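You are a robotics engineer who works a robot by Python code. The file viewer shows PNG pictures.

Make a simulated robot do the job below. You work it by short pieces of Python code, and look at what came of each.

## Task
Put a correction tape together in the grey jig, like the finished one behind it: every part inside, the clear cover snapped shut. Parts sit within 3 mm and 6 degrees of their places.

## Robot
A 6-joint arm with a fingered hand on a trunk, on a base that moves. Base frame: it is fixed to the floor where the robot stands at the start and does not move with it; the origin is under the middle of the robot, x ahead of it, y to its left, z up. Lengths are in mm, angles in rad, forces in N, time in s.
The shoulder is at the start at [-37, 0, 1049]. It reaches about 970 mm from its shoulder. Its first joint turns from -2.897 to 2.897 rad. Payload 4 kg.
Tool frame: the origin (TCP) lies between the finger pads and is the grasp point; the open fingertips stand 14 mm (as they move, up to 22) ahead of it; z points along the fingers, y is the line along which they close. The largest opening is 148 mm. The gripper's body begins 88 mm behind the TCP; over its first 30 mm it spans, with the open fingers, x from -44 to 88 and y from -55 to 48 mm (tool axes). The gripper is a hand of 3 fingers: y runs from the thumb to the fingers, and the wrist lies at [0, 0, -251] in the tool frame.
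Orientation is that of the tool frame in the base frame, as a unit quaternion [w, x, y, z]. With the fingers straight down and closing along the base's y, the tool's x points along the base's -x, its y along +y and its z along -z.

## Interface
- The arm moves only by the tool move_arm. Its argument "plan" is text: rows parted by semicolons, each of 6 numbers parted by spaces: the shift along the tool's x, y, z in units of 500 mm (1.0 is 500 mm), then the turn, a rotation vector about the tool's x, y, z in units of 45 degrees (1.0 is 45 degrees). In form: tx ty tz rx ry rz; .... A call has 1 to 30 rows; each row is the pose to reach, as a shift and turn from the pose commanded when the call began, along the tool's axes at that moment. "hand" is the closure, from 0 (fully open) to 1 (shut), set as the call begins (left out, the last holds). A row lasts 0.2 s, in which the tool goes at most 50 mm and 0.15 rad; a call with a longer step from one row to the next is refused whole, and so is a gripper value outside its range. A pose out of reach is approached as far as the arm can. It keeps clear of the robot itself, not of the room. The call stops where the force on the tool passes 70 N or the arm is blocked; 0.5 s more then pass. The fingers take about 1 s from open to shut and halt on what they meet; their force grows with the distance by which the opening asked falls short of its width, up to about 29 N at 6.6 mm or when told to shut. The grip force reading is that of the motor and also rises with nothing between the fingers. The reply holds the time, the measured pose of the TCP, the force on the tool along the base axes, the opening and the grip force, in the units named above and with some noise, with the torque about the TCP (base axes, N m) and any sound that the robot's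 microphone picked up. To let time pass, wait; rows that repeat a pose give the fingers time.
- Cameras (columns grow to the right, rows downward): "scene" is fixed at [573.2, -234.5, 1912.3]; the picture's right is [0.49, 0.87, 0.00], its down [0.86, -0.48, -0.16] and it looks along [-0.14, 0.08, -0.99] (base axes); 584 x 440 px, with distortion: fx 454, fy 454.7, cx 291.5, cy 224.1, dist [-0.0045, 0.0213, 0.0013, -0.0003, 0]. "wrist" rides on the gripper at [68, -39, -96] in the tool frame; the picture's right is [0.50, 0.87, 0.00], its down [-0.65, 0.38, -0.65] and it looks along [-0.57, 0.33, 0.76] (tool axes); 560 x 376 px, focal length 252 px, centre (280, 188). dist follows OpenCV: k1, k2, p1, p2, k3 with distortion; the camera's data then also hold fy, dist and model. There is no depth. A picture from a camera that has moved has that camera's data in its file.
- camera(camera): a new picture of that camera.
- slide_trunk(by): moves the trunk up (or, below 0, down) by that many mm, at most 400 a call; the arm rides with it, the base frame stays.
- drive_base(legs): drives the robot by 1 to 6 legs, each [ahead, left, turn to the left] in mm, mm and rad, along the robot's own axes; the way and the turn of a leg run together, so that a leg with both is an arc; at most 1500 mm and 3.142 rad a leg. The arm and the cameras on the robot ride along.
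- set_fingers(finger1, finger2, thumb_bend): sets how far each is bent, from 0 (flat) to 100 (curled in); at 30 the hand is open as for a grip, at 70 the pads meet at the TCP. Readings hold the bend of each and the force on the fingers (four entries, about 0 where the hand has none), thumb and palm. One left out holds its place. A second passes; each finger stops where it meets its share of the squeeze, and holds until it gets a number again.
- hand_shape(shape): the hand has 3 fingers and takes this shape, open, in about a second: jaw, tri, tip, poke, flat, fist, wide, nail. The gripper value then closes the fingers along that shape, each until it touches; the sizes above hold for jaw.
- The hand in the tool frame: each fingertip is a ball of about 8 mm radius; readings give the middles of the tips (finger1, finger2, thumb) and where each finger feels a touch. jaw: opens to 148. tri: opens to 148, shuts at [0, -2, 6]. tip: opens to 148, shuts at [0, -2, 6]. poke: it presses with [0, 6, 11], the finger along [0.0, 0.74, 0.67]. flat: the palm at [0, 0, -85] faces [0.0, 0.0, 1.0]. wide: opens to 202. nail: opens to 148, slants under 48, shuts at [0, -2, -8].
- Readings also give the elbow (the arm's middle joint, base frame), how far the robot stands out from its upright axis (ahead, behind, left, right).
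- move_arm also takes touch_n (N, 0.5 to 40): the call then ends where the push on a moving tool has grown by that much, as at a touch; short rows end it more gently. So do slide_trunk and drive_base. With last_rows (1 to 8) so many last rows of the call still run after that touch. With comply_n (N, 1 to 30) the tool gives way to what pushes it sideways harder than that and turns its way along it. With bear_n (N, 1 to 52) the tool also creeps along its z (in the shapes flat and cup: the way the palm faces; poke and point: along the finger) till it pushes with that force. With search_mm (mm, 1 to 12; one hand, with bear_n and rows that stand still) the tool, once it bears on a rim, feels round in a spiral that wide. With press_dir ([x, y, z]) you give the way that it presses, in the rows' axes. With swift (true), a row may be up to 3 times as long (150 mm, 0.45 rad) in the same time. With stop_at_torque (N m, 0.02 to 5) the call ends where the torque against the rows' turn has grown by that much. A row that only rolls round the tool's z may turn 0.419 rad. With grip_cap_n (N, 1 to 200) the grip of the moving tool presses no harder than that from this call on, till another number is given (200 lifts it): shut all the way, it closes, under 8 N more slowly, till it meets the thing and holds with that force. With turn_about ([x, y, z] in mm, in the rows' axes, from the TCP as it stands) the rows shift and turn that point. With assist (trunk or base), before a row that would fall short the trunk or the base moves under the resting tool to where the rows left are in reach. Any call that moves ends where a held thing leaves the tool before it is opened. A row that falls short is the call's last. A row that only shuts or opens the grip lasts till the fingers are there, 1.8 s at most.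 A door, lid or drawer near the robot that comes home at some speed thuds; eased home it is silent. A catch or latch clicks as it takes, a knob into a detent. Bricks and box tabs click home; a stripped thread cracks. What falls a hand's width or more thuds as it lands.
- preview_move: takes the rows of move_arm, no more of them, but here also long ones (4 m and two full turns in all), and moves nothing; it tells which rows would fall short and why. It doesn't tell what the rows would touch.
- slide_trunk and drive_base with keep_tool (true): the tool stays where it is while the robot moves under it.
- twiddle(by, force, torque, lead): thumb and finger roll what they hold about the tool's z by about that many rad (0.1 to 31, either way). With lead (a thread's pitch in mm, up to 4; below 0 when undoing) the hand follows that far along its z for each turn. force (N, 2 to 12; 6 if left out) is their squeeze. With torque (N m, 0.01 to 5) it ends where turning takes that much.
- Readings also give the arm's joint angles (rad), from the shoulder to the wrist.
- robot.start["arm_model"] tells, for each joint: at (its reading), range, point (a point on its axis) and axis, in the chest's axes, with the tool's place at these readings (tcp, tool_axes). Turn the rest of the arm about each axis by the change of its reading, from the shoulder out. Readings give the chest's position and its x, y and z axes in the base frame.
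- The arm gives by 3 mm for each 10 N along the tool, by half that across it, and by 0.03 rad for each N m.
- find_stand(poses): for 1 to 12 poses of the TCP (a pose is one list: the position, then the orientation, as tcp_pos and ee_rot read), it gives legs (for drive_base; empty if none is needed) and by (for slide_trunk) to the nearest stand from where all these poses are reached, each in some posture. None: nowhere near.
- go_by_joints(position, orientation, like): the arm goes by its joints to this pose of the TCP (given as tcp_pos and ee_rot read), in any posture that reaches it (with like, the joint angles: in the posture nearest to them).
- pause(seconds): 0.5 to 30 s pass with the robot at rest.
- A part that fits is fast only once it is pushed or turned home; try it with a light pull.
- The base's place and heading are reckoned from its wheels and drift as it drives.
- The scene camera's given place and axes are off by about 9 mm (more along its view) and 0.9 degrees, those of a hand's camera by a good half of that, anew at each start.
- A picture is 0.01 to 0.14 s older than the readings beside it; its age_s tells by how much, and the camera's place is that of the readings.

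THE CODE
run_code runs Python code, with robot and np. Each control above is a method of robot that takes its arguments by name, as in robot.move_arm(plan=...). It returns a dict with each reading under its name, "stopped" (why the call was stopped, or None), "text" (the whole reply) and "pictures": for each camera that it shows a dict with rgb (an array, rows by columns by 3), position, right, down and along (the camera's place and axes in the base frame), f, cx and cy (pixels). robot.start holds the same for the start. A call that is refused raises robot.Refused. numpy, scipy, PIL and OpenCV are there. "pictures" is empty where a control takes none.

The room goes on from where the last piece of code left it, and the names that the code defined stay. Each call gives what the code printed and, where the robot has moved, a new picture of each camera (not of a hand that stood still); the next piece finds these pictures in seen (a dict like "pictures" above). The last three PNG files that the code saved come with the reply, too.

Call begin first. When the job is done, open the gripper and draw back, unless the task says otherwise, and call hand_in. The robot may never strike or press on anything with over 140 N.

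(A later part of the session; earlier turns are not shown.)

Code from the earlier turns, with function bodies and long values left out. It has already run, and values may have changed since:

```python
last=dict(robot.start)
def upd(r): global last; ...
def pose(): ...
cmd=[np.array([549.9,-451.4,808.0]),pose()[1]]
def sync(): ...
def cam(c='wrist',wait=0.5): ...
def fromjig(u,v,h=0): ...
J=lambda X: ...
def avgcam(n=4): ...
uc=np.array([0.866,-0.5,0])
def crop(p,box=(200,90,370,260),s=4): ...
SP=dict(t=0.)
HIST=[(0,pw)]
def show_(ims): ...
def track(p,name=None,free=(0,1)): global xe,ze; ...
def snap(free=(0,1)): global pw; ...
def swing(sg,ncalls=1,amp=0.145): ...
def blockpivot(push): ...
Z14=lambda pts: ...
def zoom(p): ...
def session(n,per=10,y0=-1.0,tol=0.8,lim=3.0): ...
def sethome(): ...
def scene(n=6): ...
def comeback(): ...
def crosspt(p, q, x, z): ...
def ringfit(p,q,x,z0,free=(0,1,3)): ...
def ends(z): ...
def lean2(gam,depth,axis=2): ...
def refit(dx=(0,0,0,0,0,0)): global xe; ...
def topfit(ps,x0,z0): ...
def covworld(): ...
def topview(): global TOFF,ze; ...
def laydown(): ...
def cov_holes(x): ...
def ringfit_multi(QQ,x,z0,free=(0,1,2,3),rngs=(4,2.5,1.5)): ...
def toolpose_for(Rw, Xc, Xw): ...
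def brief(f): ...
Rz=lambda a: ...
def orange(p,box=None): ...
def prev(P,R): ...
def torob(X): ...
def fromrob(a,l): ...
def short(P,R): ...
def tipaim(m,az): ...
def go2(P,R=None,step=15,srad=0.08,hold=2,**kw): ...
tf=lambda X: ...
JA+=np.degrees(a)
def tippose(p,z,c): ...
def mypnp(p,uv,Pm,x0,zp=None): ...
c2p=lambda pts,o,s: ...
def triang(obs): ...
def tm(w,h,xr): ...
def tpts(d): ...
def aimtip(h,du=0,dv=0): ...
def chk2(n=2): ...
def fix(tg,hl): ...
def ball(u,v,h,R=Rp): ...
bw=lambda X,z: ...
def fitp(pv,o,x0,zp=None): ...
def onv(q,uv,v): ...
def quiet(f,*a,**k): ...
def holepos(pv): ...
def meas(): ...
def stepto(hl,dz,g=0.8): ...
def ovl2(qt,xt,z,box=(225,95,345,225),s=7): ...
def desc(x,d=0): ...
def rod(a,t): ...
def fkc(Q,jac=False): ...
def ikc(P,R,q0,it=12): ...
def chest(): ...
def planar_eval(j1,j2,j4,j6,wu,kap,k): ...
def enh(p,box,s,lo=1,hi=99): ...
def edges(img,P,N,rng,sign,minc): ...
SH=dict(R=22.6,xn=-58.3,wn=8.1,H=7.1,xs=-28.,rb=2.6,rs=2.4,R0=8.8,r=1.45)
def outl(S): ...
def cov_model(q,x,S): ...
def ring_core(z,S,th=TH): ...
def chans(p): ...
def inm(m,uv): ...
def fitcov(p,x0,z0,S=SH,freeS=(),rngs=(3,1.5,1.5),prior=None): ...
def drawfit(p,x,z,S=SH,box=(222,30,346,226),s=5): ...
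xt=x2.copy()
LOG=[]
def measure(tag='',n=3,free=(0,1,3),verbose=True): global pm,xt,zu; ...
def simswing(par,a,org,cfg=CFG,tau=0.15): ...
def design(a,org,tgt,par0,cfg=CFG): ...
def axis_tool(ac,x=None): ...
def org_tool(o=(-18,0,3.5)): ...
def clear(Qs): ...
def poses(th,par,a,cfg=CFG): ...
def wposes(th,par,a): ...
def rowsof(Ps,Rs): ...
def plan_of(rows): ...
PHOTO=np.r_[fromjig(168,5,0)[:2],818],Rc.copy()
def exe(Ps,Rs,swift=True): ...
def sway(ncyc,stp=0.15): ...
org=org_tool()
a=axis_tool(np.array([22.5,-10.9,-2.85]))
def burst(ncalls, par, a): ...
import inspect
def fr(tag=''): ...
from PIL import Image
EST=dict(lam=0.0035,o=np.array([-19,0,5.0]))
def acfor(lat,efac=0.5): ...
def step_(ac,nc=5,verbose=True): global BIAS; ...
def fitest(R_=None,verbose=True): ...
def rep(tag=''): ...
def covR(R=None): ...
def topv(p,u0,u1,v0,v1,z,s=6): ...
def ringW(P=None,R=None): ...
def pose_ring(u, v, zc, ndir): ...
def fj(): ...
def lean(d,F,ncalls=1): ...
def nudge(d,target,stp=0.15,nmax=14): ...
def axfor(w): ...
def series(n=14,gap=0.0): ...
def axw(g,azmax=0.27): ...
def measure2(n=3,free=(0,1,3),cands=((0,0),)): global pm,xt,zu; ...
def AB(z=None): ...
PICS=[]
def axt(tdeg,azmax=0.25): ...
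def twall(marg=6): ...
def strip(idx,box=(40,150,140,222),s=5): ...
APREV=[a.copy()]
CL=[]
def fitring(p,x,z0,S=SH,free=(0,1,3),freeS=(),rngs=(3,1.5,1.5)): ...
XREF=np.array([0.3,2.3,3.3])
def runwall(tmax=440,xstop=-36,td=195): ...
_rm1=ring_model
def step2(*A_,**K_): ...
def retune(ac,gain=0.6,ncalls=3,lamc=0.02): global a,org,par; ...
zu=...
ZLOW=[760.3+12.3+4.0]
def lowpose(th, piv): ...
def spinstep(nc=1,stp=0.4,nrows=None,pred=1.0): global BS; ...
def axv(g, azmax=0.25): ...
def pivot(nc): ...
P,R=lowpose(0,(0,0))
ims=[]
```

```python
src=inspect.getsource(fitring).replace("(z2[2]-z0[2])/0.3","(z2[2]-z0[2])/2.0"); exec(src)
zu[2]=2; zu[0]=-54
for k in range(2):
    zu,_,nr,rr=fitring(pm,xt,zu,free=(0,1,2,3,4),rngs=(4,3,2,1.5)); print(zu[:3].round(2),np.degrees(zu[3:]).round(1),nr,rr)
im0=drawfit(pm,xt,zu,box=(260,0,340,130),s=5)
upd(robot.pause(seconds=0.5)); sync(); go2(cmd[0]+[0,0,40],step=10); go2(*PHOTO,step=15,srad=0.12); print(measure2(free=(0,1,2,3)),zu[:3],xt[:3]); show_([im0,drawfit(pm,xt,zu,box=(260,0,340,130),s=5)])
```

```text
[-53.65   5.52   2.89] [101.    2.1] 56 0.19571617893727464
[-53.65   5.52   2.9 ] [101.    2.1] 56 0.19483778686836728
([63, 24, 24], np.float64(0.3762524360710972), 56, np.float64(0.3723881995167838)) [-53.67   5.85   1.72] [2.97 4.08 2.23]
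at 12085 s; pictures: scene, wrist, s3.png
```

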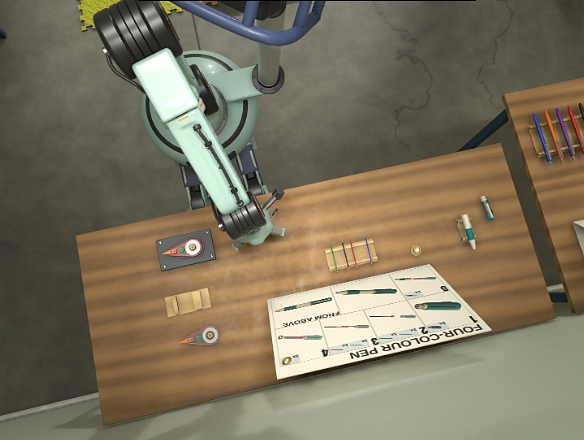

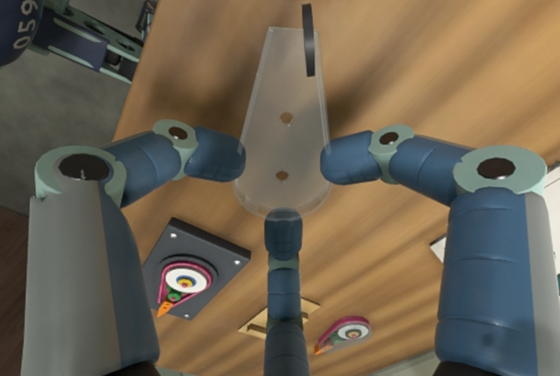

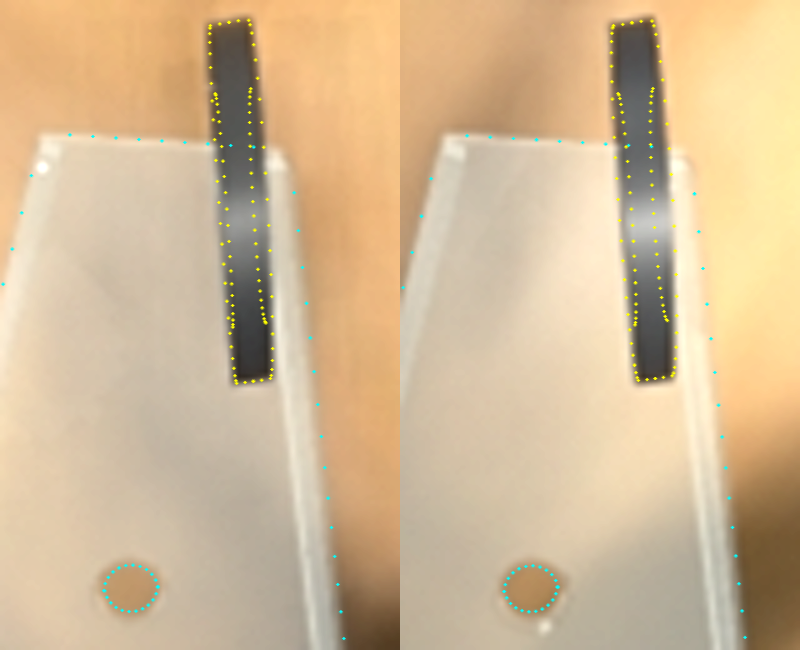

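```python
zu[2]=2.2; zu[4]=0
def AB(z=None):
    z=zu if z is None else z; c=np.array([-np.sin(z[3]),np.cos(z[3])]); return z[:2]-8.5*c,z[:2]+8.5*c
src=inspect.getsource(retune).replace("-12,12","-25,25"); exec(src)
def okgrip(): return np.abs(xt[:3]-XREF).max()<3.2 and np.abs(np.degrees(xt[4:])).max()<8 and min(last['finger forces'][i] for i in (0,1,4))>0.6 and not last['stopped']
n0=len(PICS)
for i in range(12):
    if AB()[0][0]<-52.3: break
    ac,v=axv(196); step2(ac,1,pred=195)
    if not okgrip() or LOG[-1]['q'][2]<15: break
strip(list(range(n0,len(PICS)))[-9:],box=(60,0,140,90),s=5); show_([drawfit(pm,xt,zu,box=(260,0,340,130),s=5)])
```

```text
T5094 ring -54.18 5.79 az 100.9 t 0 A [-45.8   7.4] B [-62.5   4.2] n46 0.75| [2.5 4.  2.8] [-152.6   -2.8    4.9] f [3.3, 1.6, 3.5] b [15. 22.  5.] BAD
T5099 ring -54.71 5.73 az 101.2 t 0 A [-46.4   7.4] B [-63.    4.1] n43 0.70| [2.  3.2 2.5] [-152.7   -2.7    3.7] f [2.9, 1.7, 3.1] b [15. 18. -1.] 
T5105 ring -55.28 5.59 az 100.9 t 0 A [-46.9   7.2] B [-63.6   4. ] n43 0.67| [1.3 2.3 2.9] [-152.2   -2.7    3.4] f [3.1, 1.3, 3.1] b [12. 13. -3.] 
T5110 ring -55.83 5.23 az 100.7 t 0 A [-47.5   6.8] B [-64.2   3.7] n56 0.62| [0.5 2.5 3.3] [-152.5   -2.9    3.8] f [2.9, 1.7, 3.0] b [ 9. 15. -1.] 
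T5116 ring -56.41 5.15 az 100.2 t 0 A [-48.    6.6] B [-64.8   3.7] n56 0.52| [0.4 2.3 3.3] [-152.4   -3.1    3.6] f [3.1, 1.9, 3.3] b [10. 14. -0.] 
T5122 ring -57.02 5.09 az 100.0 t 0 A [-48.6   6.6] B [-65.4   3.6] n56 0.46| [0.3 2.1 3.3] [-152.4   -3.2    3.6] f [2.9, 1.5, 3.0] b [ 9. 11. -0.] 
T5127 ring -57.66 5.14 az 98.4 t 0 A [-49.3   6.4] B [-66.1   3.9] n55 0.87| [0.2 2.3 3.5] [-152.4   -3.2    3.3] f [3.1, 1.6, 3.3] b [ 8. 13.  3.] 
T5133 ring -58.26 5.14 az 100.4 t 0 A [-49.9   6.7] B [-66.6   3.6] n45 0.85| [0.3 2.2 3.4] [-152.4   -2.8    3.1] f [2.8, 1.5, 3.0] b [ 9. 11.  3.] 
T5138 ring -58.81 5.39 az 99.8 t 0 A [-50.4   6.8] B [-67.2   3.9] n33 0.56| [0.3 2.6 3.6] [-152.9   -3.     3.9] f [2.8, 1.6, 2.8] b [ 8. 15.  6.] 
T5144 ring -59.26 4.85 az 102.0 t 0 A [-50.9   6.6] B [-67.6   3.1] n36 0.48| [0.3 2.4 3.1] [-152.7   -2.6    3.4] f [2.8, 1.5, 3.0] b [ 9. 15.  2.] 
T5150 ring -59.55 4.17 az 103.4 t 0 A [-51.3   6.1] B [-67.8   2.2] n51 0.44| [0.6 2.4 3.3] [-152.4   -3.     3.3] f [3.6, 2.4, 3.8] b [13. 16.  3.] 
T5155 ring -60.10 4.20 az 103.7 t 0 A [-51.8   6.2] B [-68.4   2.2] n47 0.66| [0.3 2.3 3.1] [-152.7   -2.8    3.9] f [2.7, 1.6, 2.8] b [11. 15.  0.]
at 12238 s; pictures: scene, wrist, strip.png, s4.png
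```

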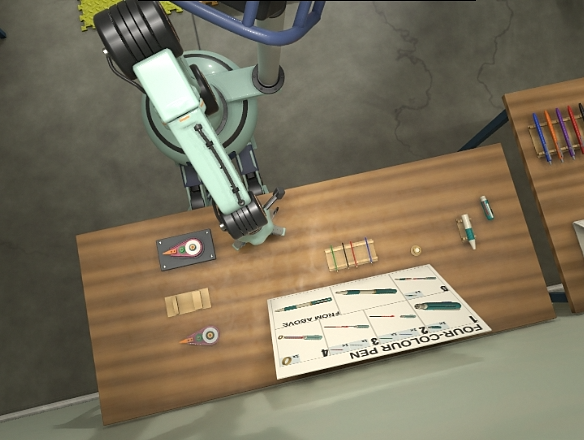

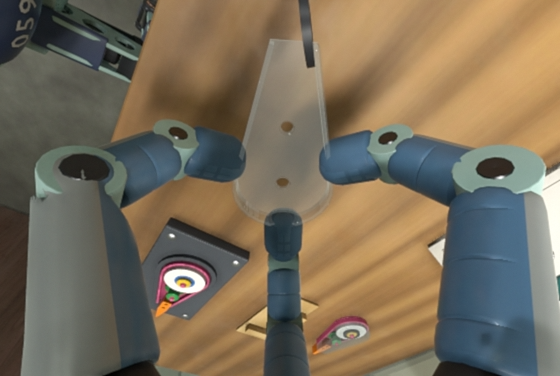

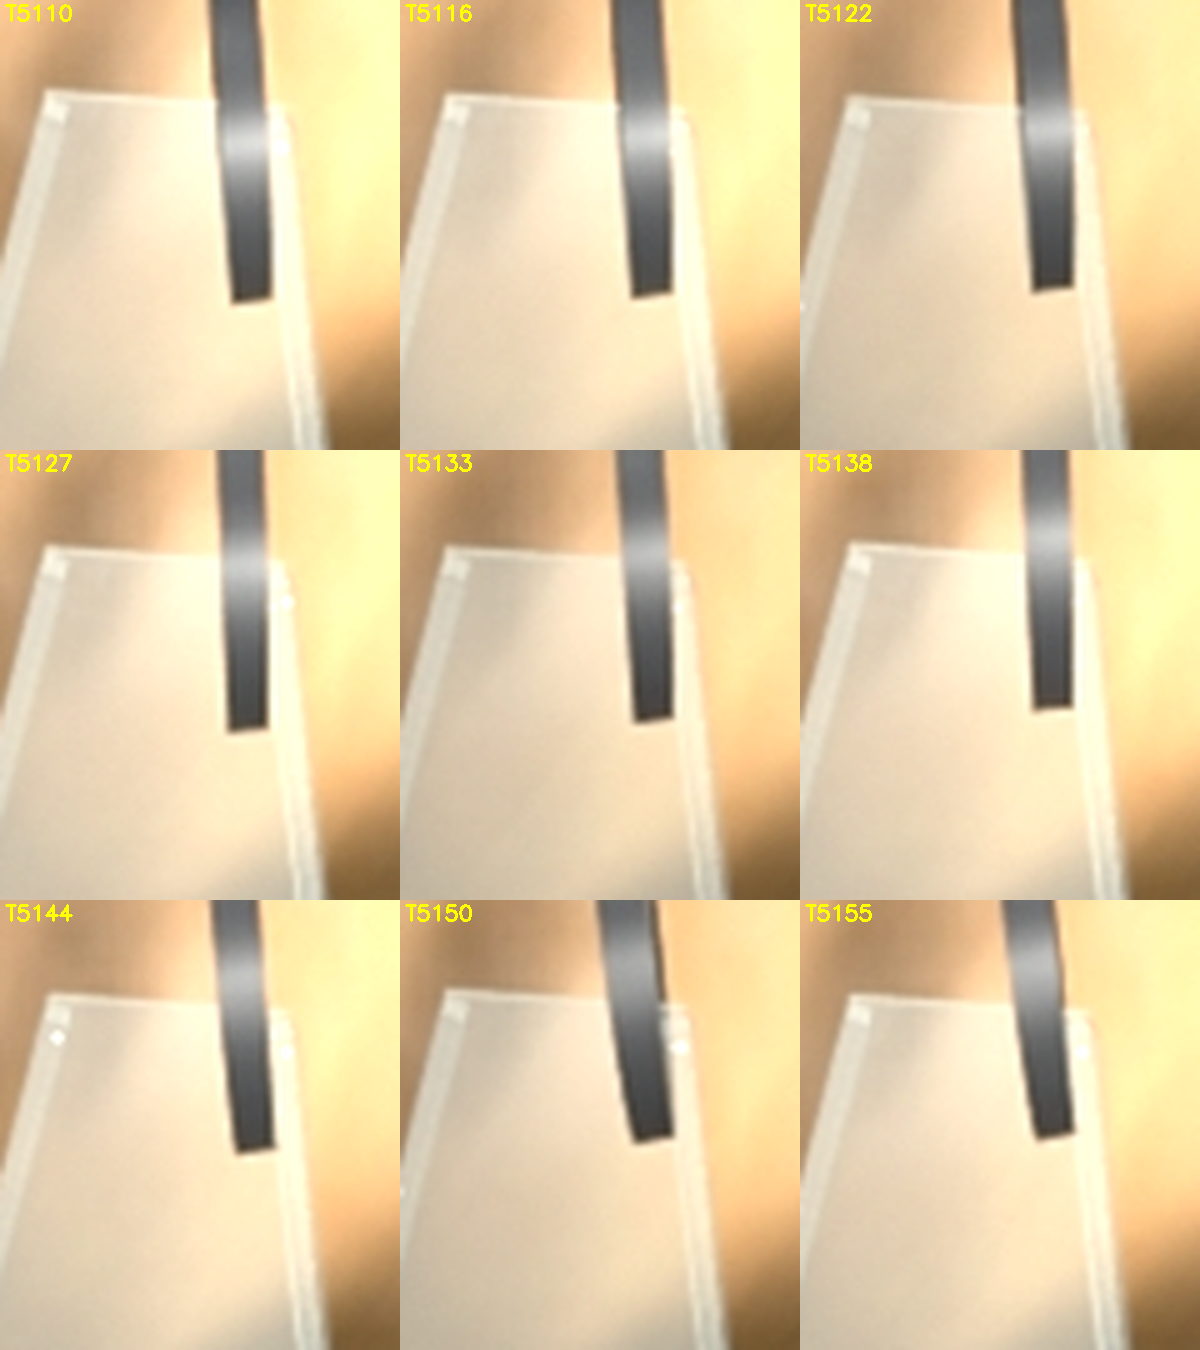

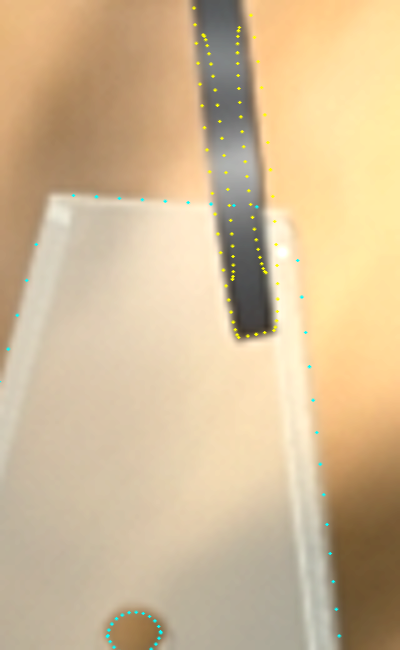

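```python
ZLOW[0]=760.3+8.1+3.0
P,R=lowpose(0,(0,0)); upd(robot.pause(seconds=0.5)); sync(); go2([P[0],P[1],812],R,step=10,srad=0.12); go2(P+[0,0,6],R,step=6); upd(robot.pause(seconds=0.5)); sync(); go2(P,R,step=1,touch_n=0.8)
print(measure2(free=(0,1,3)),zu[:2],xt[:3],np.degrees(xt[3:]),J(ringW(*pose()))); ims=[drawfit(pm,xt,zu,box=(260,0,340,100),s=3)]
def dark(p):
    g=p['rgb'][0:60,285:330].astype(float).mean(2); return int((g<70).sum())
for i in range(6):
    spinstep(1,pred=0.8); ims.append(drawfit(pm,xt,zu,box=(260,0,340,100),s=3)); print(dark(pm), [l for l in last['text'].split('\n') if 'sound' in l or 'hear' in l])
    if not okgrip() or dark(pm)<40: break
show_(ims)
```

```text
([64, 24, 24], np.float64(0.30531140179479777), 52, np.float64(0.525805506048917)) [-59.71   4.04] [0.13 2.2  3.33] [-152.96   -3.58    3.76] [189.6 -69.1 772.9]
T5161 ring -60.32 3.95 az 103.0 A [-52.    5.9] B [-68.6   2. ] n50 0.43| [0.6 2.5 3.2] [-152.6   -4.     4.2] 0.34 f [3.0, 1.7, 3.4] b [35. 35.]
522 []
T5166 ring -60.92 4.10 az 101.9 A [-52.6   5.9] B [-69.2   2.3] n50 0.64| [1.  2.6 3.1] [-152.8   -4.2    4.8] 0.34 f [3.0, 1.7, 3.4] b [35. 35.]
427 []
T5172 ring -61.15 3.97 az 102.0 A [-52.8   5.7] B [-69.5   2.2] n51 0.53| [1.1 2.7 2.8] [-152.8   -4.     3.9] 0.34 f [3.0, 1.3, 3.3] b [35. 35.]
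438 []
T5178 ring -61.58 4.35 az 101.7 A [-53.3   6.1] B [-69.9   2.6] n37 0.45| [1.6 3.  2.5] [-152.5   -3.4    5. ] 0.34 f [2.8, 1.8, 3.3] b [35. 35.]
360 []
T5183 ring -61.86 4.21 az 101.2 A [-53.5   5.9] B [-70.2   2.6] n39 0.44| [1.8 3.3 2.8] [-152.6   -3.5    4.6] 0.35 f [3.1, 1.7, 3.4] b [35. 35.]
361 []
T5189 ring -62.14 4.02 az 101.7 A [-53.8   5.7] B [-70.5   2.3] n40 0.51| [2.  3.5 2.8] [-153.    -3.7    4.4] 0.35 f [3.2, 2.0, 3.5] b [35. 35.]
338 []
at 12298 s; pictures: scene, wrist, s5.png
```

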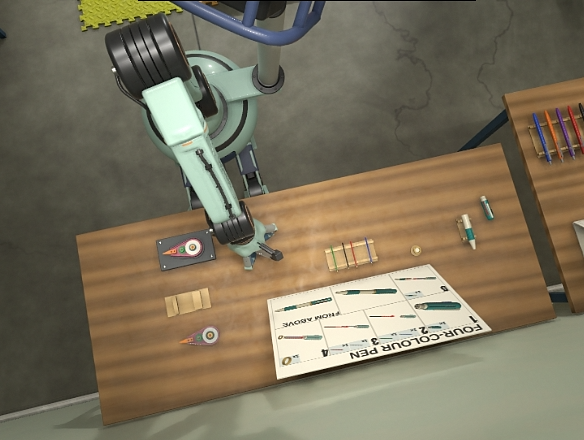

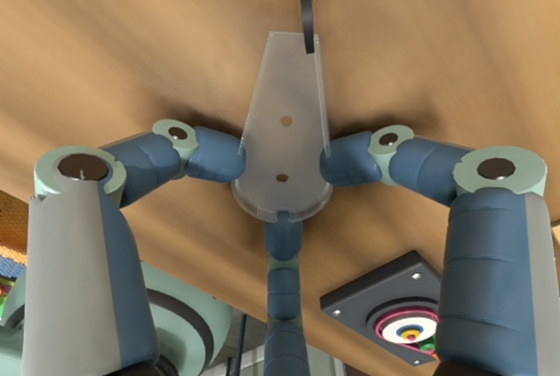

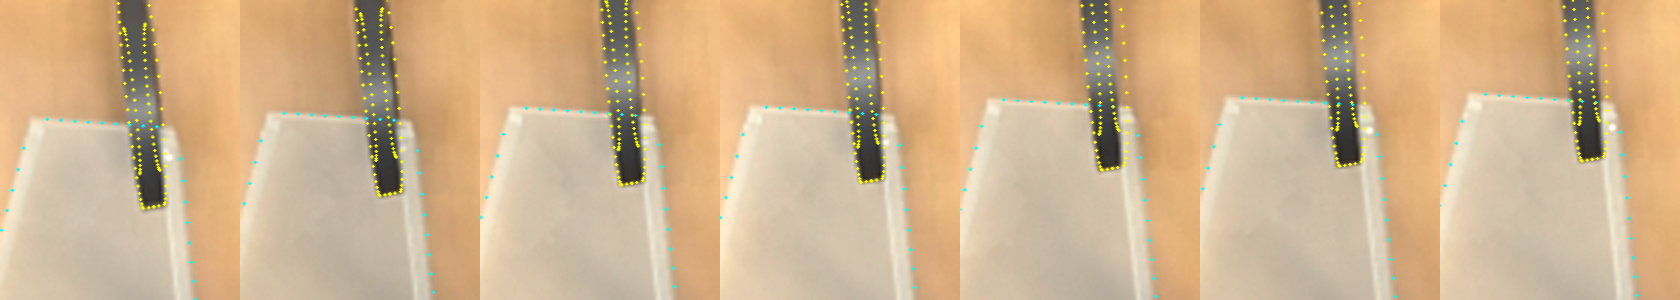

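```python
ims=[]
for i in range(5):
    spinstep(1,pred=0.4); ims.append(drawfit(pm,xt,zu,box=(260,0,340,100),s=4)); print(dark(pm), [l for l in last['text'].split('\n') if 'sound' in l or 'hear' in l])
    if not okgrip() or dark(pm)<40: break
show_(ims)
```

```text
T5194 ring -62.41 4.15 az 101.3 A [-54.1   5.8] B [-70.7   2.5] n38 0.48| [2.4 3.7 2.7] [-152.6   -3.6    5.3] 0.35 f [3.0, 1.6, 3.5] b [35. 35.]
310 []
T5200 ring -62.41 3.96 az 101.7 A [-54.1   5.7] B [-70.7   2.2] n39 0.49| [2.6 3.9 2.5] [-152.5   -4.     5.5] 0.38 f [3.0, 1.7, 3.4] b [35. 35.]
293 []
T5206 ring -62.46 4.05 az 101.2 A [-54.1   5.7] B [-70.8   2.4] n39 0.53| [2.8 4.  2.4] [-152.4   -4.5    6.2] 0.39 f [3.4, 1.5, 3.4] b [35. 35.]
260 []
T5211 ring -62.33 3.91 az 100.8 A [-54.    5.5] B [-70.7   2.3] n46 0.75| [2.9 4.2 2.2] [-152.8   -4.8    6.4] 0.42 f [3.0, 1.4, 3.6] b [35. 35.]
300 []
T5217 ring -62.45 4.14 az 100.7 A [-54.1   5.7] B [-70.8   2.6] n41 0.54| [3.1 4.3 1.8] [-152.5   -5.2    7.2] 0.43 f [3.2, 1.4, 3.4] b [35. 35.]
243 []
at 12344 s; pictures: scene, wrist, s6.png
```

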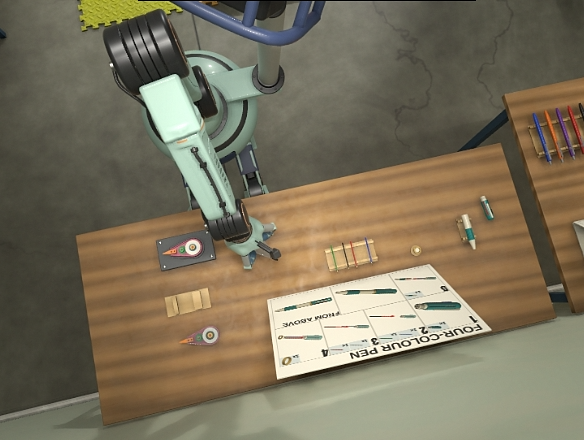

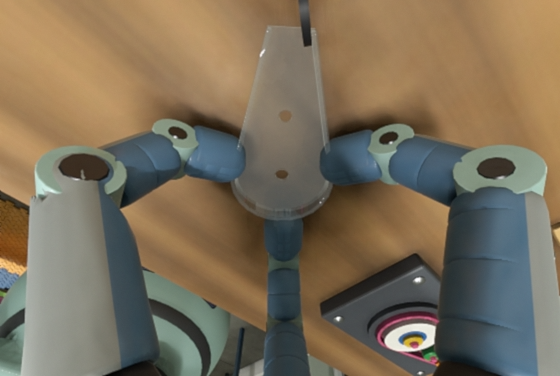

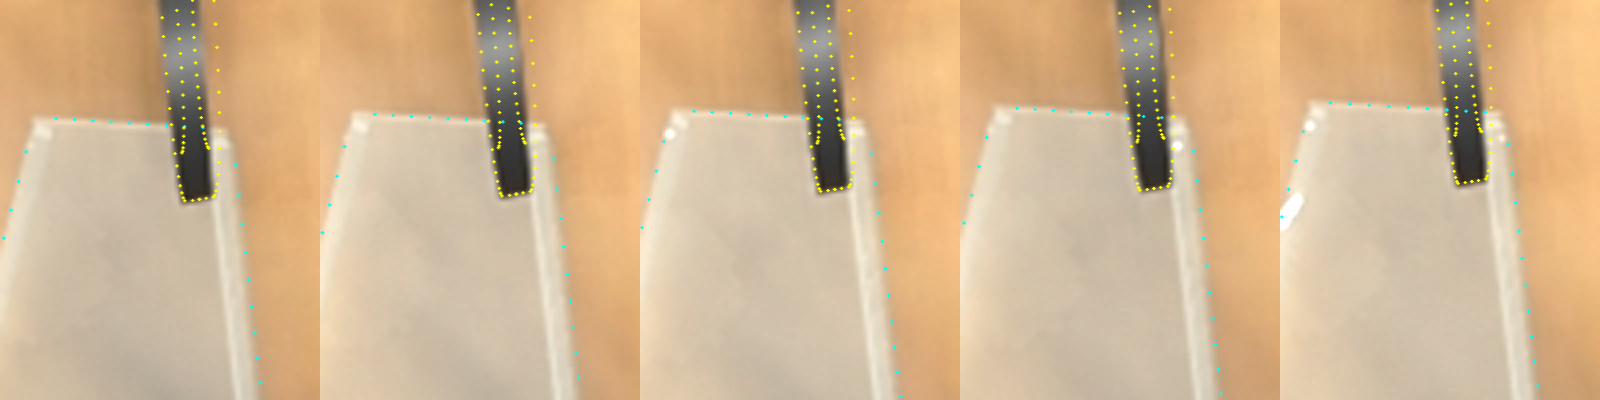

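```python
upd(robot.pause(seconds=0.5)); sync(); go2(cmd[0]+[0,0,45],step=10); go2(*PHOTO,step=15,srad=0.12); print(measure2(free=(0,1,3)),zu[:3],xt[:3])
APREV[0]=np.array([1.,0,0]); BIAS=np.array([8,14,3.]); par=np.array([0.81,2.0,0.0]); n0=len(PICS)
for i in range(7):
    r_=zu[:3]-EST['o']; ac=r_/np.linalg.norm(r_); step2(ac,1,pred=195)
    if last['stopped'] or min(last['finger forces'][i] for i in (0,1,4))<0.6 or np.abs(xt[:3]-XREF).max()<0.4: break
print(a,par,np.round(CL,2)); show_([drawfit(pm,xt,zu,box=(260,0,340,100),s=7)])
```

```text
([65, 24, 24], np.float64(0.41786785936945686), 39, np.float64(0.5388127269501646)) [-62.4    4.11   2.2 ] [3.1  4.29 1.53]
T5222 ring -61.75 4.27 az 102.3 t 0 A [-53.4   6.1] B [-70.1   2.5] n36 0.47| [2.4 3.5 1.7] [-152.5   -2.4    4.8] f [3.1, 2.0, 3.2] b [ 6. 11. -1.] BAD
T5228 ring -61.41 4.47 az 102.0 t 0 A [-53.1   6.2] B [-69.7   2.7] n37 0.42| [2.1 3.2 2.1] [-151.9   -2.3    4.6] f [3.0, 1.4, 3.2] b [ 8. 12. -2.] BAD
T5234 ring -60.70 4.49 az 103.0 t 0 A [-52.4   6.4] B [-69.    2.6] n37 0.49| [1.5 2.8 2.5] [-152.1   -1.7    3.9] f [2.9, 1.7, 3.3] b [ 7. 14. -4.] 
T5239 ring -60.03 4.42 az 103.3 t 0 A [-51.8   6.4] B [-68.3   2.5] n38 0.48| [1.2 2.6 3. ] [-152.    -2.4    4.8] f [3.3, 1.7, 3.6] b [ 9. 15. -4.] 
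T5245 ring -59.71 4.51 az 103.6 t 0 A [-51.5   6.5] B [-68.    2.5] n37 0.46| [0.9 2.4 2.8] [-152.    -1.9    3.5] f [3.0, 1.4, 3.1] b [12. 14. -8.] 
T5250 ring -59.46 4.20 az 103.5 t 0 A [-51.2   6.2] B [-67.7   2.2] n51 0.49| [0.5 2.1 3.3] [-151.9   -2.4    3.4] f [3.0, 1.9, 3.3] b [12. 11. -6.] 
[ 0.92 -0.36  0.18] [0.84 2.03 0.48] [35.34 29.7   0.    0.7   2.51]
at 12431 s; pictures: scene, wrist, s0.png
```

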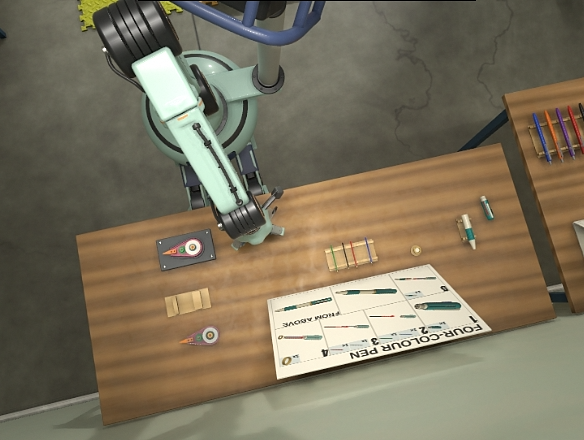

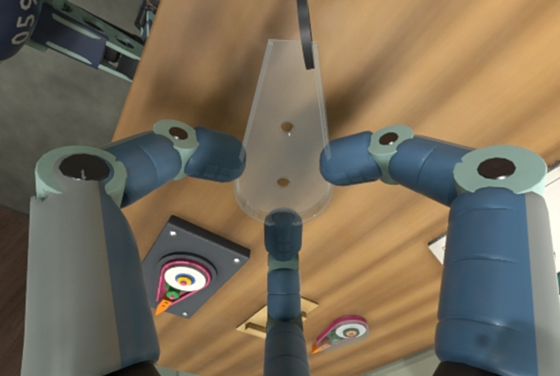

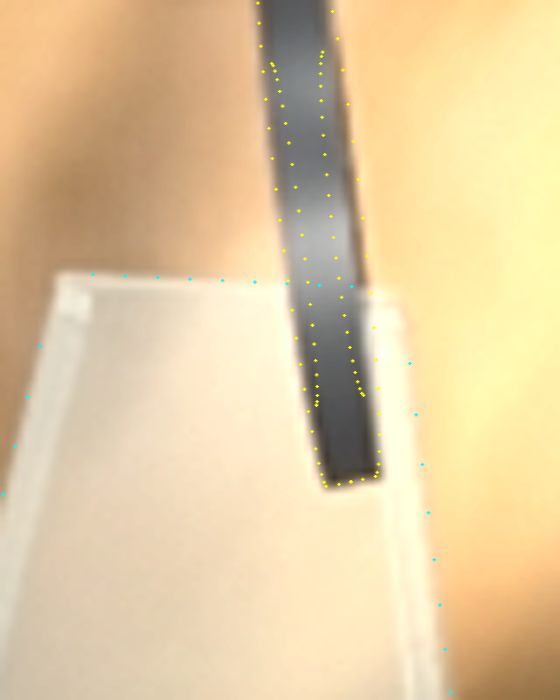

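```python
APREV[0]=axis_tool(axv(196)[0]); APREV[0]*= (1 if APREV[0][1]>0 else -1); BIAS=np.array([10,14,2.]); par=np.array([0.8,1.92,0.15])
w=retune(axv(196)[0],ncalls=1); print(a,par,CL,simswing(par,a,org)[2][:,6].round(2)[[0,-1]],axv(196))
```

```text
[0.66 0.71 0.26] [0.78 1.92 0.4 ] [np.float64(48.45959595959599), np.float64(46.10000000000002), np.float64(2.0780719367508027e-09), np.float64(1.1378889087259945), np.float64(2.3468745715919854)] [-1.14 -0.52] (array([ 0.26, -0.93,  0.25]), array([-34.96,  -9.99,  -0.49]))
at 12431 s; pictures: none, as the robot has not moved
```

```python
n0=len(PICS)
def pushg(g,n,stop=-55.2):
    for i in range(n):
        if AB()[0][0]<stop: return False
        ac,v=axv(g); step2(ac,1,pred=195)
        if not okgrip() or LOG[-1]['q'][2]<15: return False
    return True
pushg(196,9); strip(list(range(n0,len(PICS)))[-9:],box=(60,0,140,70),s=6)
```

```text
T5256 ring -59.83 4.24 az 103.4 t 0 A [-51.6   6.2] B [-68.1   2.3] n49 0.60| [0.5 2.3 3.1] [-151.8   -2.3    3.6] f [2.9, 1.9, 3.2] b [12. 15. -1.] 
T5262 ring -60.01 4.08 az 103.3 t 0 A [-51.7   6. ] B [-68.3   2.1] n50 0.41| [0.4 2.3 3.1] [-152.1   -2.8    3.2] f [3.0, 1.7, 3.3] b [12. 15. -2.] 
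T5267 ring -60.10 4.06 az 103.5 t 0 A [-51.8   6. ] B [-68.4   2.1] n50 0.46| [0.4 2.3 3.6] [-152.4   -2.8    3.2] f [3.0, 1.9, 3.3] b [12. 15.  3.] 
T5273 ring -60.10 4.02 az 103.5 t 0 A [-51.8   6. ] B [-68.4   2. ] n50 0.43| [0.3 2.1 3.4] [-152.4   -3.1    3.4] f [3.0, 2.1, 3.3] b [12. 12.  3.] 
T5278 ring -60.09 4.01 az 103.4 t 0 A [-51.8   6. ] B [-68.4   2. ] n51 0.47| [0.5 2.4 3.3] [-152.4   -3.     2.5] f [3.4, 2.3, 3.7] b [15. 14.  2.] 
T5284 ring -60.11 4.05 az 103.5 t 0 A [-51.8   6. ] B [-68.4   2.1] n51 0.41| [0.5 2.5 3.5] [-152.3   -2.8    3. ] f [3.7, 2.6, 3.9] b [16. 16.  5.] 
T5290 ring -60.16 4.00 az 103.4 t 0 A [-51.9   6. ] B [-68.4   2. ] n51 0.38| [0.5 2.4 3.3] [-152.6   -3.     2.8] f [3.7, 2.6, 4.0] b [18. 17.  4.] 
T5295 ring -60.16 4.01 az 103.4 t 0 A [-51.9   6. ] B [-68.4   2. ] n51 0.41| [0.3 2.2 2.9] [-152.9   -2.7    2.1] f [3.0, 1.8, 3.4] b [17. 15. -1.] 
T5301 ring -60.03 4.04 az 103.5 t 0 A [-51.8   6. ] B [-68.3   2.1] n51 0.38| [0.4 2.3 3.4] [-152.6   -3.6    3.5] f [3.6, 2.5, 3.9] b [18. 16.  2.]
at 12553 s; pictures: scene, wrist, strip.png
```

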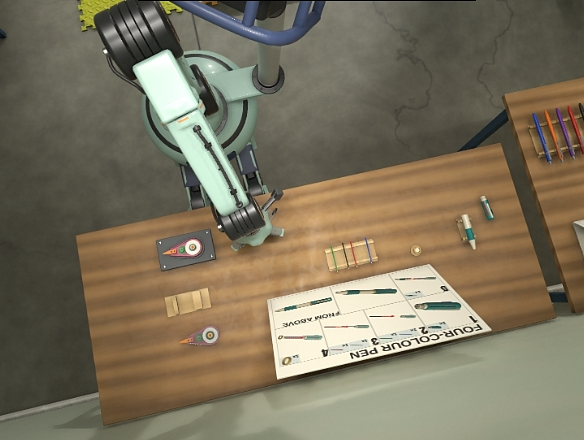

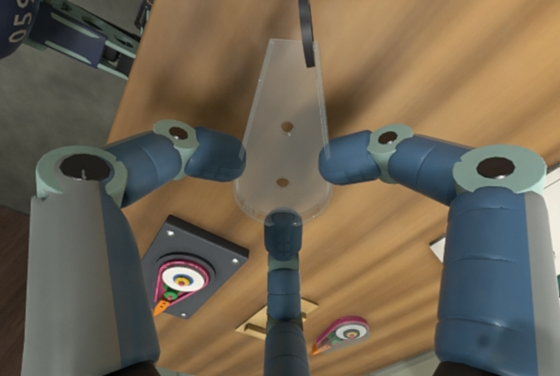

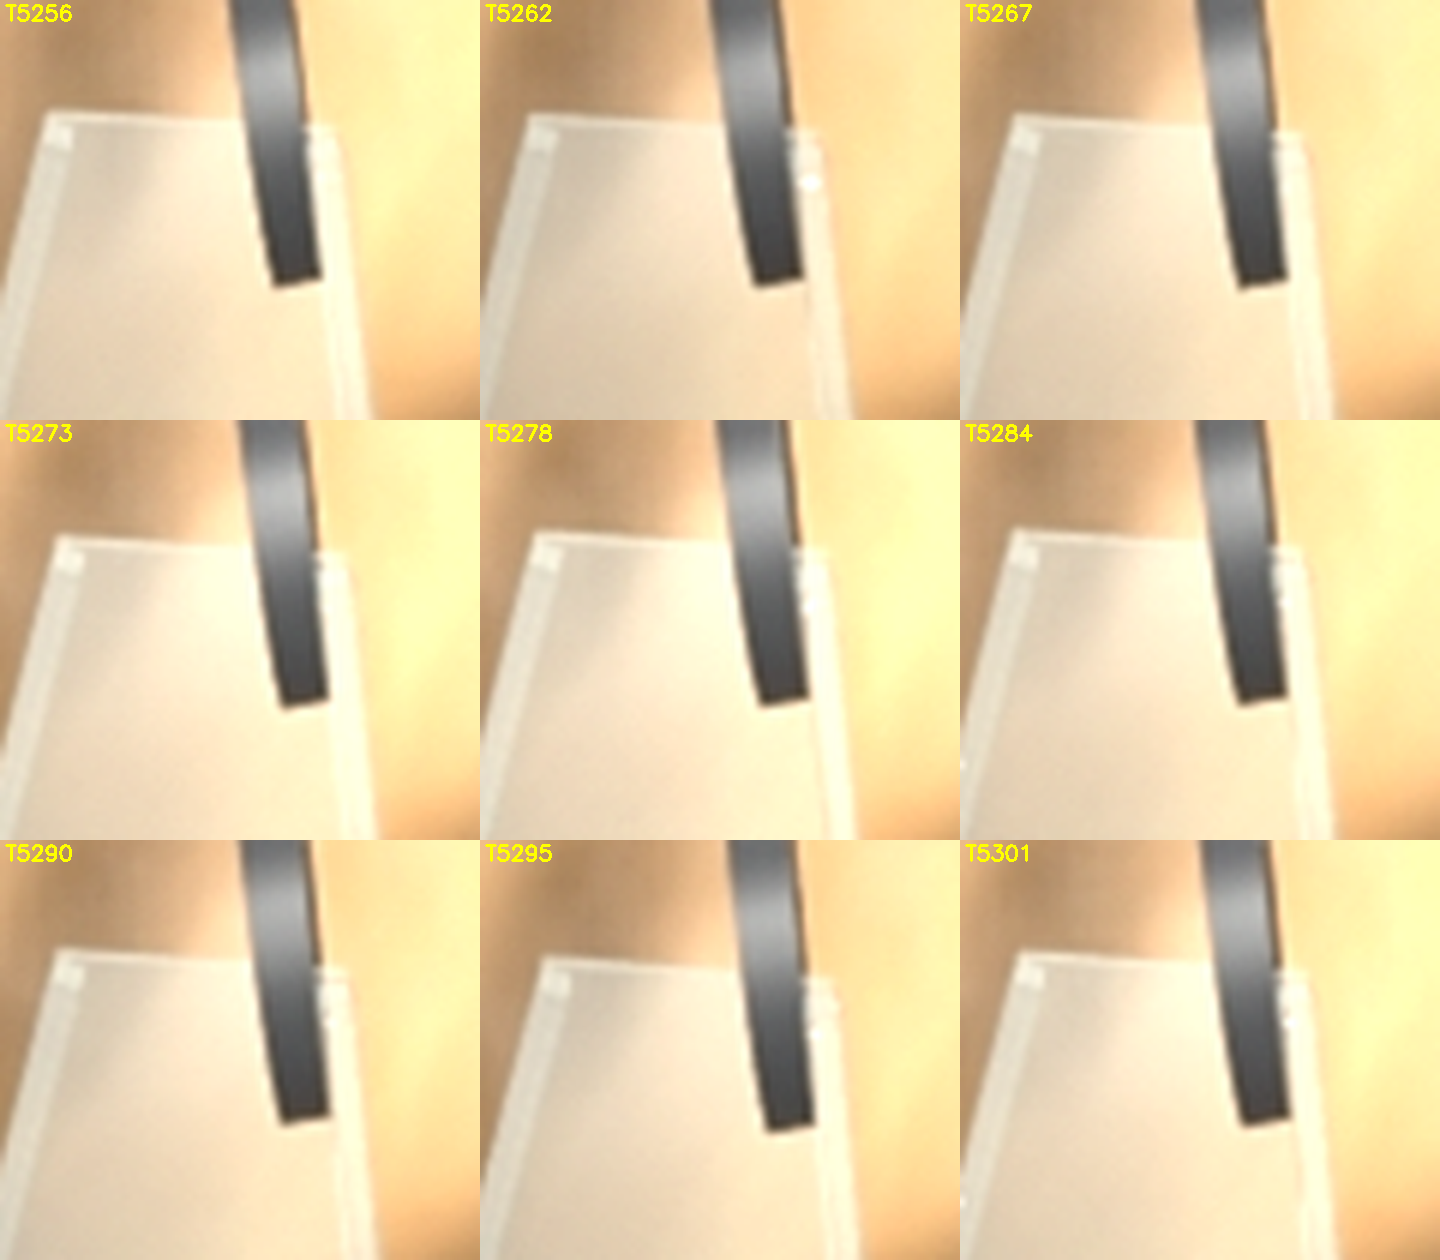

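```python
for i in range(5):
    q=measure2(n=4,free=(0,1,3)); print(last['time_s'],zu[:2].round(2),np.degrees(zu[3]).round(1),AB()[0].round(2),q[2:],xt[:3].round(2))
    if i<4: upd(robot.pause(seconds=8))
z,_,nr,rr=fitring(pm,xt,zu,free=(0,1,3,4),rngs=(3,2,1.5)); print(z[:3].round(2),np.degrees(z[3:]).round(1),nr,rr)
print([(round(l['t']),l['z'][0].round(2)) for l in LOG[-40:]])
```

```text
12554.3 [-60.04   4.05] 103.3 [-51.77   6.01] (51, np.float64(0.48909511001002937)) [0.23 2.08 3.13]
12563.3 [-60.     4.21] 103.6 [-51.74   6.2 ] (51, np.float64(0.7555295555804376)) [0.28 2.03 3.1 ]
12573.8 [-59.72   4.15] 103.2 [-51.45   6.1 ] (52, np.float64(0.5054314642291752)) [0.42 2.1  3.17]
12582.5 [-59.55   4.16] 103.5 [-51.28   6.14] (52, np.float64(0.49603482796543935)) [0.43 2.1  3.18]
12591.0 [-59.56   4.13] 103.5 [-51.29   6.12] (52, np.float64(0.4535769144389422)) [0.42 2.1  3.16]
[-59.56   4.13   2.2 ] [103.5   0.3] 52 0.4174944162855825
[(12166, np.float64(-57.02)), (12178, np.float64(-57.66)), (12190, np.float64(-58.26)), (12202, np.float64(-58.81)), (12213, np.float64(-59.26)), (12226, np.float64(-59.55)), (12238, np.float64(-60.1)), (12248, np.float64(-59.71)), (12256, np.float64(-60.32)), (12264, np.float64(-60.92)), (12272, np.float64(-61.15)), (12281, np.float64(-61.58)), (12289, np.float64(-61.86)), (12297, np.float64(-62.14)), (12306, np.float64(-62.41)), (12314, np.float64(-62.41)), (12325, np.float64(-62.46)), (12333, np.float64(-62.33)), (12344, np.float64(-62.45)), (12350, np.float64(-62.4)), (12363, np.float64(-61.75)), (12378, np.float64(-61.41)), (12393, np.float64(-60.7)), (12407, np.float64(-60.03)), (12419, np.float64(-59.71)), (12431, np.float64(-59.46)), (12444, np.float64(-59.83)), (12456, np.float64(-60.01)), (12471, np.float64(-60.1)), (12484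, np.float64(-60.1)), (12498, np.float64(-60.09)), (12511, np.float64(-60.11)), (12524, np.float64(-60.16)), (12538, np.float64(-60.16)), (12552, np.float64(-60.03)), (12554, np.float64(-60.04)), (12563, np.float64(-60.0)), (12574, np.float64(-59.72)), (12582, np.float64(-59.55)), (12591, np.float64(-59.56))]
at 12591 s; pictures: scene, wrist
```

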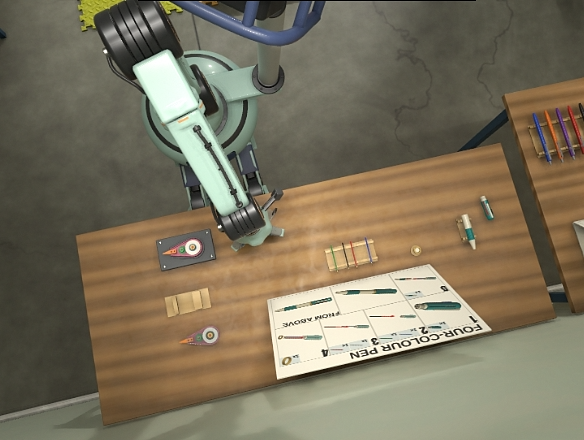

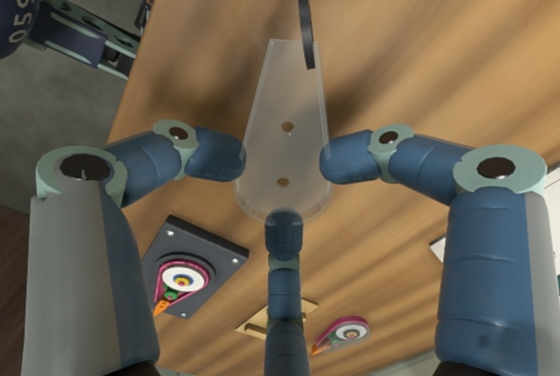

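```python
NOSE=JA-40; SPOT=(150,-25); ZLOW[0]=760.3+8.1+5.5; XR0=np.array([0.3,2.3,3.3]); PH0=PHOTO
upd(robot.pause(seconds=0.5)); sync()
XREF=XR0-1.6*np.array([0.88,0.47,0]); ac,v=axv(186); BIAS=np.array([14,15,2.]); w=retune(ac,gain=1.0,ncalls=5); print(ac,v,w,par,np.round(CL,1))
P,R=lowpose(0,(0,0)); PHOTO=(P+[0,0,30],R); ok,ts=burst(5,par,a); PHOTO=PH0; XREF=XR0
p1=cam(wait=0); p1['rgbf']=p1['rgb'].astype(np.float32); x1=xt.copy(); x1[:3]=XR0-1.2*np.array([0.88,0.47,0]); xt=fitcov(p1,x1,zu,rngs=(4,2))[0]
def quickspin(nc):
    PR=[lowpose(k*0.445,(0,0)) for k in range(-3,4)]; go2(*PR[3],step=8,hold=0); cyc=[1,2,3,2,1,0,-1,-2,-3,-2,-1,0]; out=[]
    for c in range(nc):
        ks=[cyc[(i+(6 if c%2 else 0))%12]+3 for i in range(30)]; t0=last['time_s']
        ok=exe([PR[k][0] for k in ks],[PR[k][1] for k in ks]); SP['t']+=6; snd=[l for l in last['text'].split('\n') if 'sound' in l or 'hear' in l]
        p=cam(wait=0); p['rgbf']=p['rgb'].astype(np.float32); out.append(p); ff=[last['finger forces'][i] for i in (0,1,4)]
        print(c,round(last['time_s']-t0,1),dark(p),ff,snd)
        if not ok or min(ff)<0.5 or dark(p)<15: break
    return out
print(ok,xt[:3].round(2),np.degrees(xt[3:]).round(1))
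outs=quickspin(5) if ok and np.abs(xt[:3]-XR0).max()<3 else []
show_([np.clip(crop(p,(250,0,345,100),3)*1.5,0,255).astype(np.uint8) for p in [p1]+outs])
```

```text
[-0.09  0.96 -0.25] [-38.3   -4.08  -2.17] [-15.25  -5.54   1.45] [0.79 1.84 0.28] [48.4 58.   0.   1.3  2.3]
True [0.2  2.35 3.79] [-151.2   -3.8    2.9]
0 6.5 513 [3.7, 2.5, 4.1] []
1 7.0 423 [3.8, 2.4, 4.2] []
2 7.0 411 [3.6, 2.5, 3.9] []
3 6.9 396 [3.7, 2.4, 4.0] []
4 6.5 0 [3.4, 1.8, 3.7] []
at 12669 s; pictures: scene, wrist, s1.png
```

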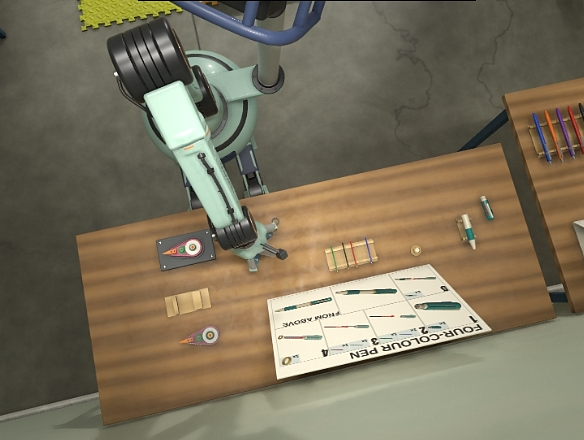

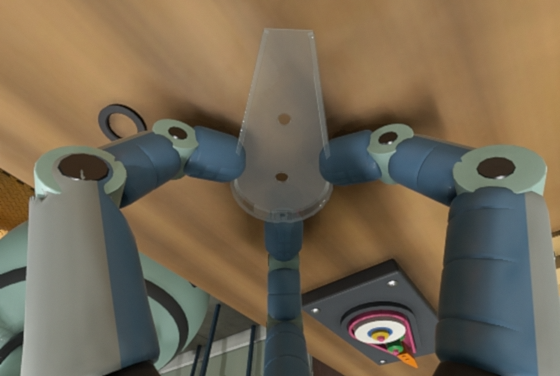

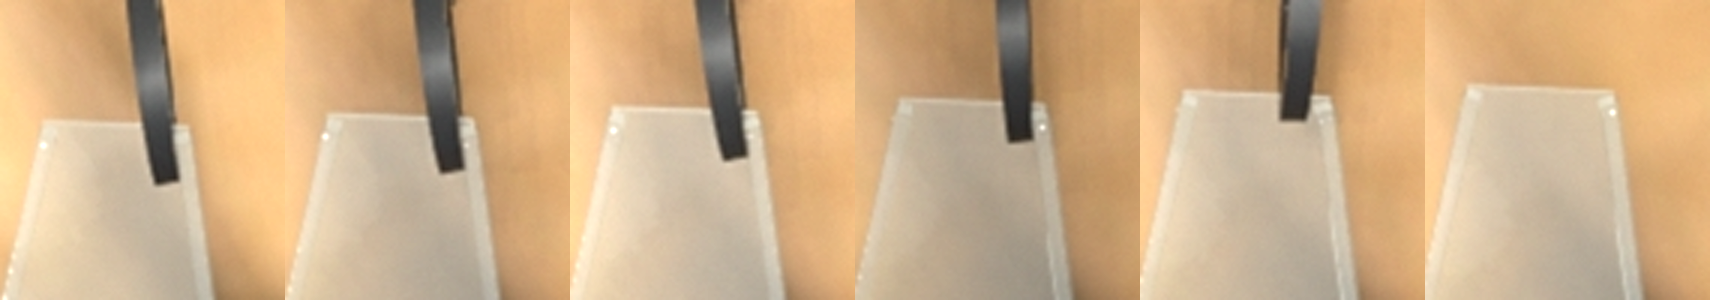

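```python
upd(robot.pause(seconds=0.5)); sync(); go2(cmd[0]+[0,0,35],step=8); pp=avgcam(3)
Image.fromarray(topv(pp,110,270,-60,100,762,s=5)).save('ring.png')
```

```text
at 12672 s; pictures: scene, wrist, ring.png
```

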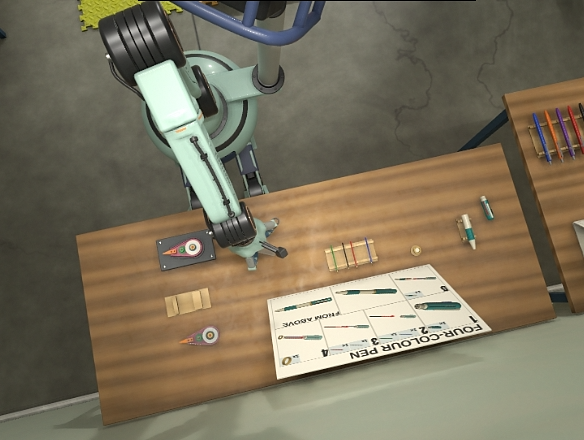

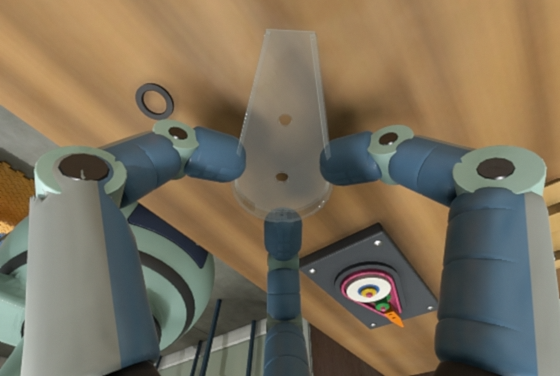

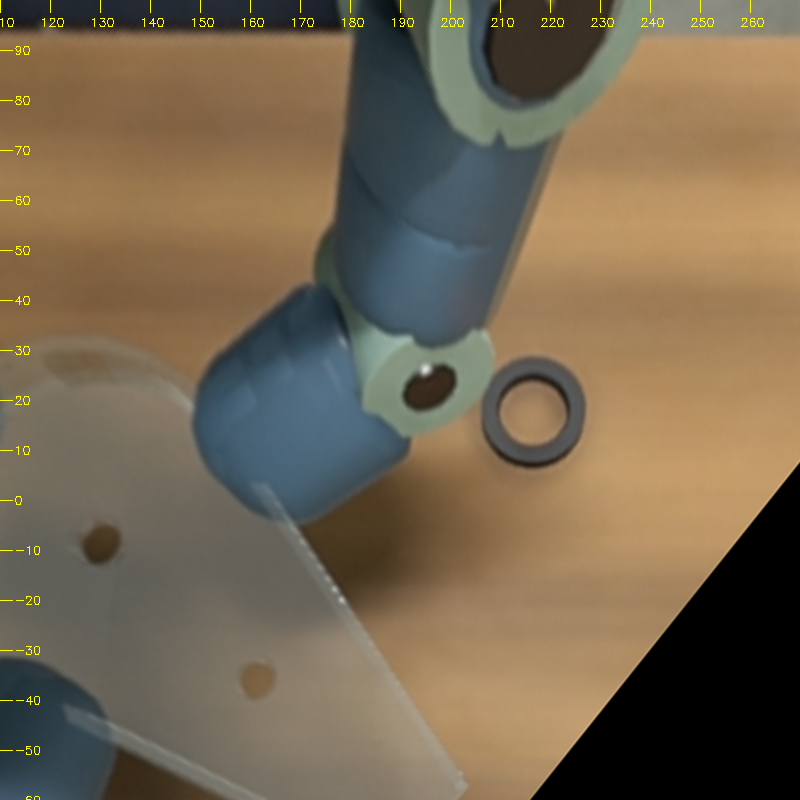

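```python
RINGP=fromjig(216.5,18)
for i in (0,1,4,10,17,20): p=HIST[i][1]; print(i,p['tips'],p['tcp'],p['R'][:,2].round(2))
print(uc); 
for nm in ('pe','pin','pb','pw'):
    p=globals().get(nm)
    if isinstance(p,dict) and 'tcp' in p: print(nm,p['tcp'],p['R'].round(2).tolist(),p.get('tips'))
am=robot.start['arm_model']; print(am['range'])
ims=[]
for k,v in globals().items():
    if isinstance(v,dict) and 'R' in v and 'rgb' in v and isinstance(v['R'],np.ndarray) and abs(v['R'][2,2])<0.5: print(k,J(v['tcp']),v['R'][:,2].round(2),(v['R']@uc).round(2),v.get('tips')); ims.append(v['rgb'])
if ims: show_(ims[:3])
```

```text
0 [[5.9, 1.7, 4.0], [-8.2, 4.5, 6.2], [-0.3, -7.6, 4.7]] [ 367.8 -588.8  832.2] [ 0. -0. -1.]
1 [[6.4, 2.9, 4.8], [-7.4, 3.8, 5.8], [-0.6, -7.0, 4.3]] [ 368.5 -589.2  831.5] [ 0.  0. -1.]
4 [[6.4, 2.9, 4.8], [-6.0, 3.5, 4.9], [-0.6, -7.0, 4.3]] [ 368.2 -589.4  831.7] [ 0.  0. -1.]
10 [[6.4, 2.9, 4.8], [-6.0, 3.5, 4.9], [-0.6, -7.0, 4.3]] [ 367.7 -589.9  831.6] [-0. -0. -1.]
17 [[4.3, -2.1, 2.9], [-5.8, 4.0, 5.2], [0.1, -4.8, 3.7]] [ 368.2 -588.4  825.4] [-0.  0. -1.]
20 [[8.7, 8.5, 5.9], [-5.6, 3.5, 4.8], [-0.2, -16.0, 4.6]] [ 367.8 -587.4  824.3] [-0.  0. -1.]
[ 0.87 -0.5   0.  ]
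pe [ 320.3 -443.3  778.3] [[0.36, 0.93, 0.05], [0.93, -0.35, -0.04], [-0.02, 0.06, -1.0]] [[6.3, 4.6, -9.7], [-6.0, 4.0, -9.8], [-0.4, -11.3, -8.9]]
pin [ 389.7 -571.4  766.1] [[0.03, 1.0, 0.01], [1.0, -0.03, -0.0], [0.0, 0.01, -1.0]] [[24.5, 14.2, -7.9], [-24.5, 14.0, -8.1], [0.4, -30.3, -8.0]]
pb [ 376.6 -547.4  772.2] [[0.73, 0.68, -0.0], [0.68, -0.73, 0.0], [0.0, -0.0, -1.0]] [[9.7, 5.4, -9.6], [-9.7, 6.5, -9.4], [-0.4, -14.0, -7.2]]
pw [ 273.7 -584.3  781.7] [[0.91, -0.4, -0.04], [-0.41, -0.9, -0.18], [0.03, 0.18, -0.98]] [[24.9, 13.9, -7.6], [-24.5, 11.6, -8.8], [-0.2, -29.3, -7.9]]
[[-2.86234, 2.86234], [-1.46608, 2.05949], [0.0, 0.0], [0.03491, 2.56563], [-2.86234, 2.86234], [-2.00713, 2.00713], [-3.00197, 3.00197]]
at 12672 s; pictures: none, as the robot has not moved
```

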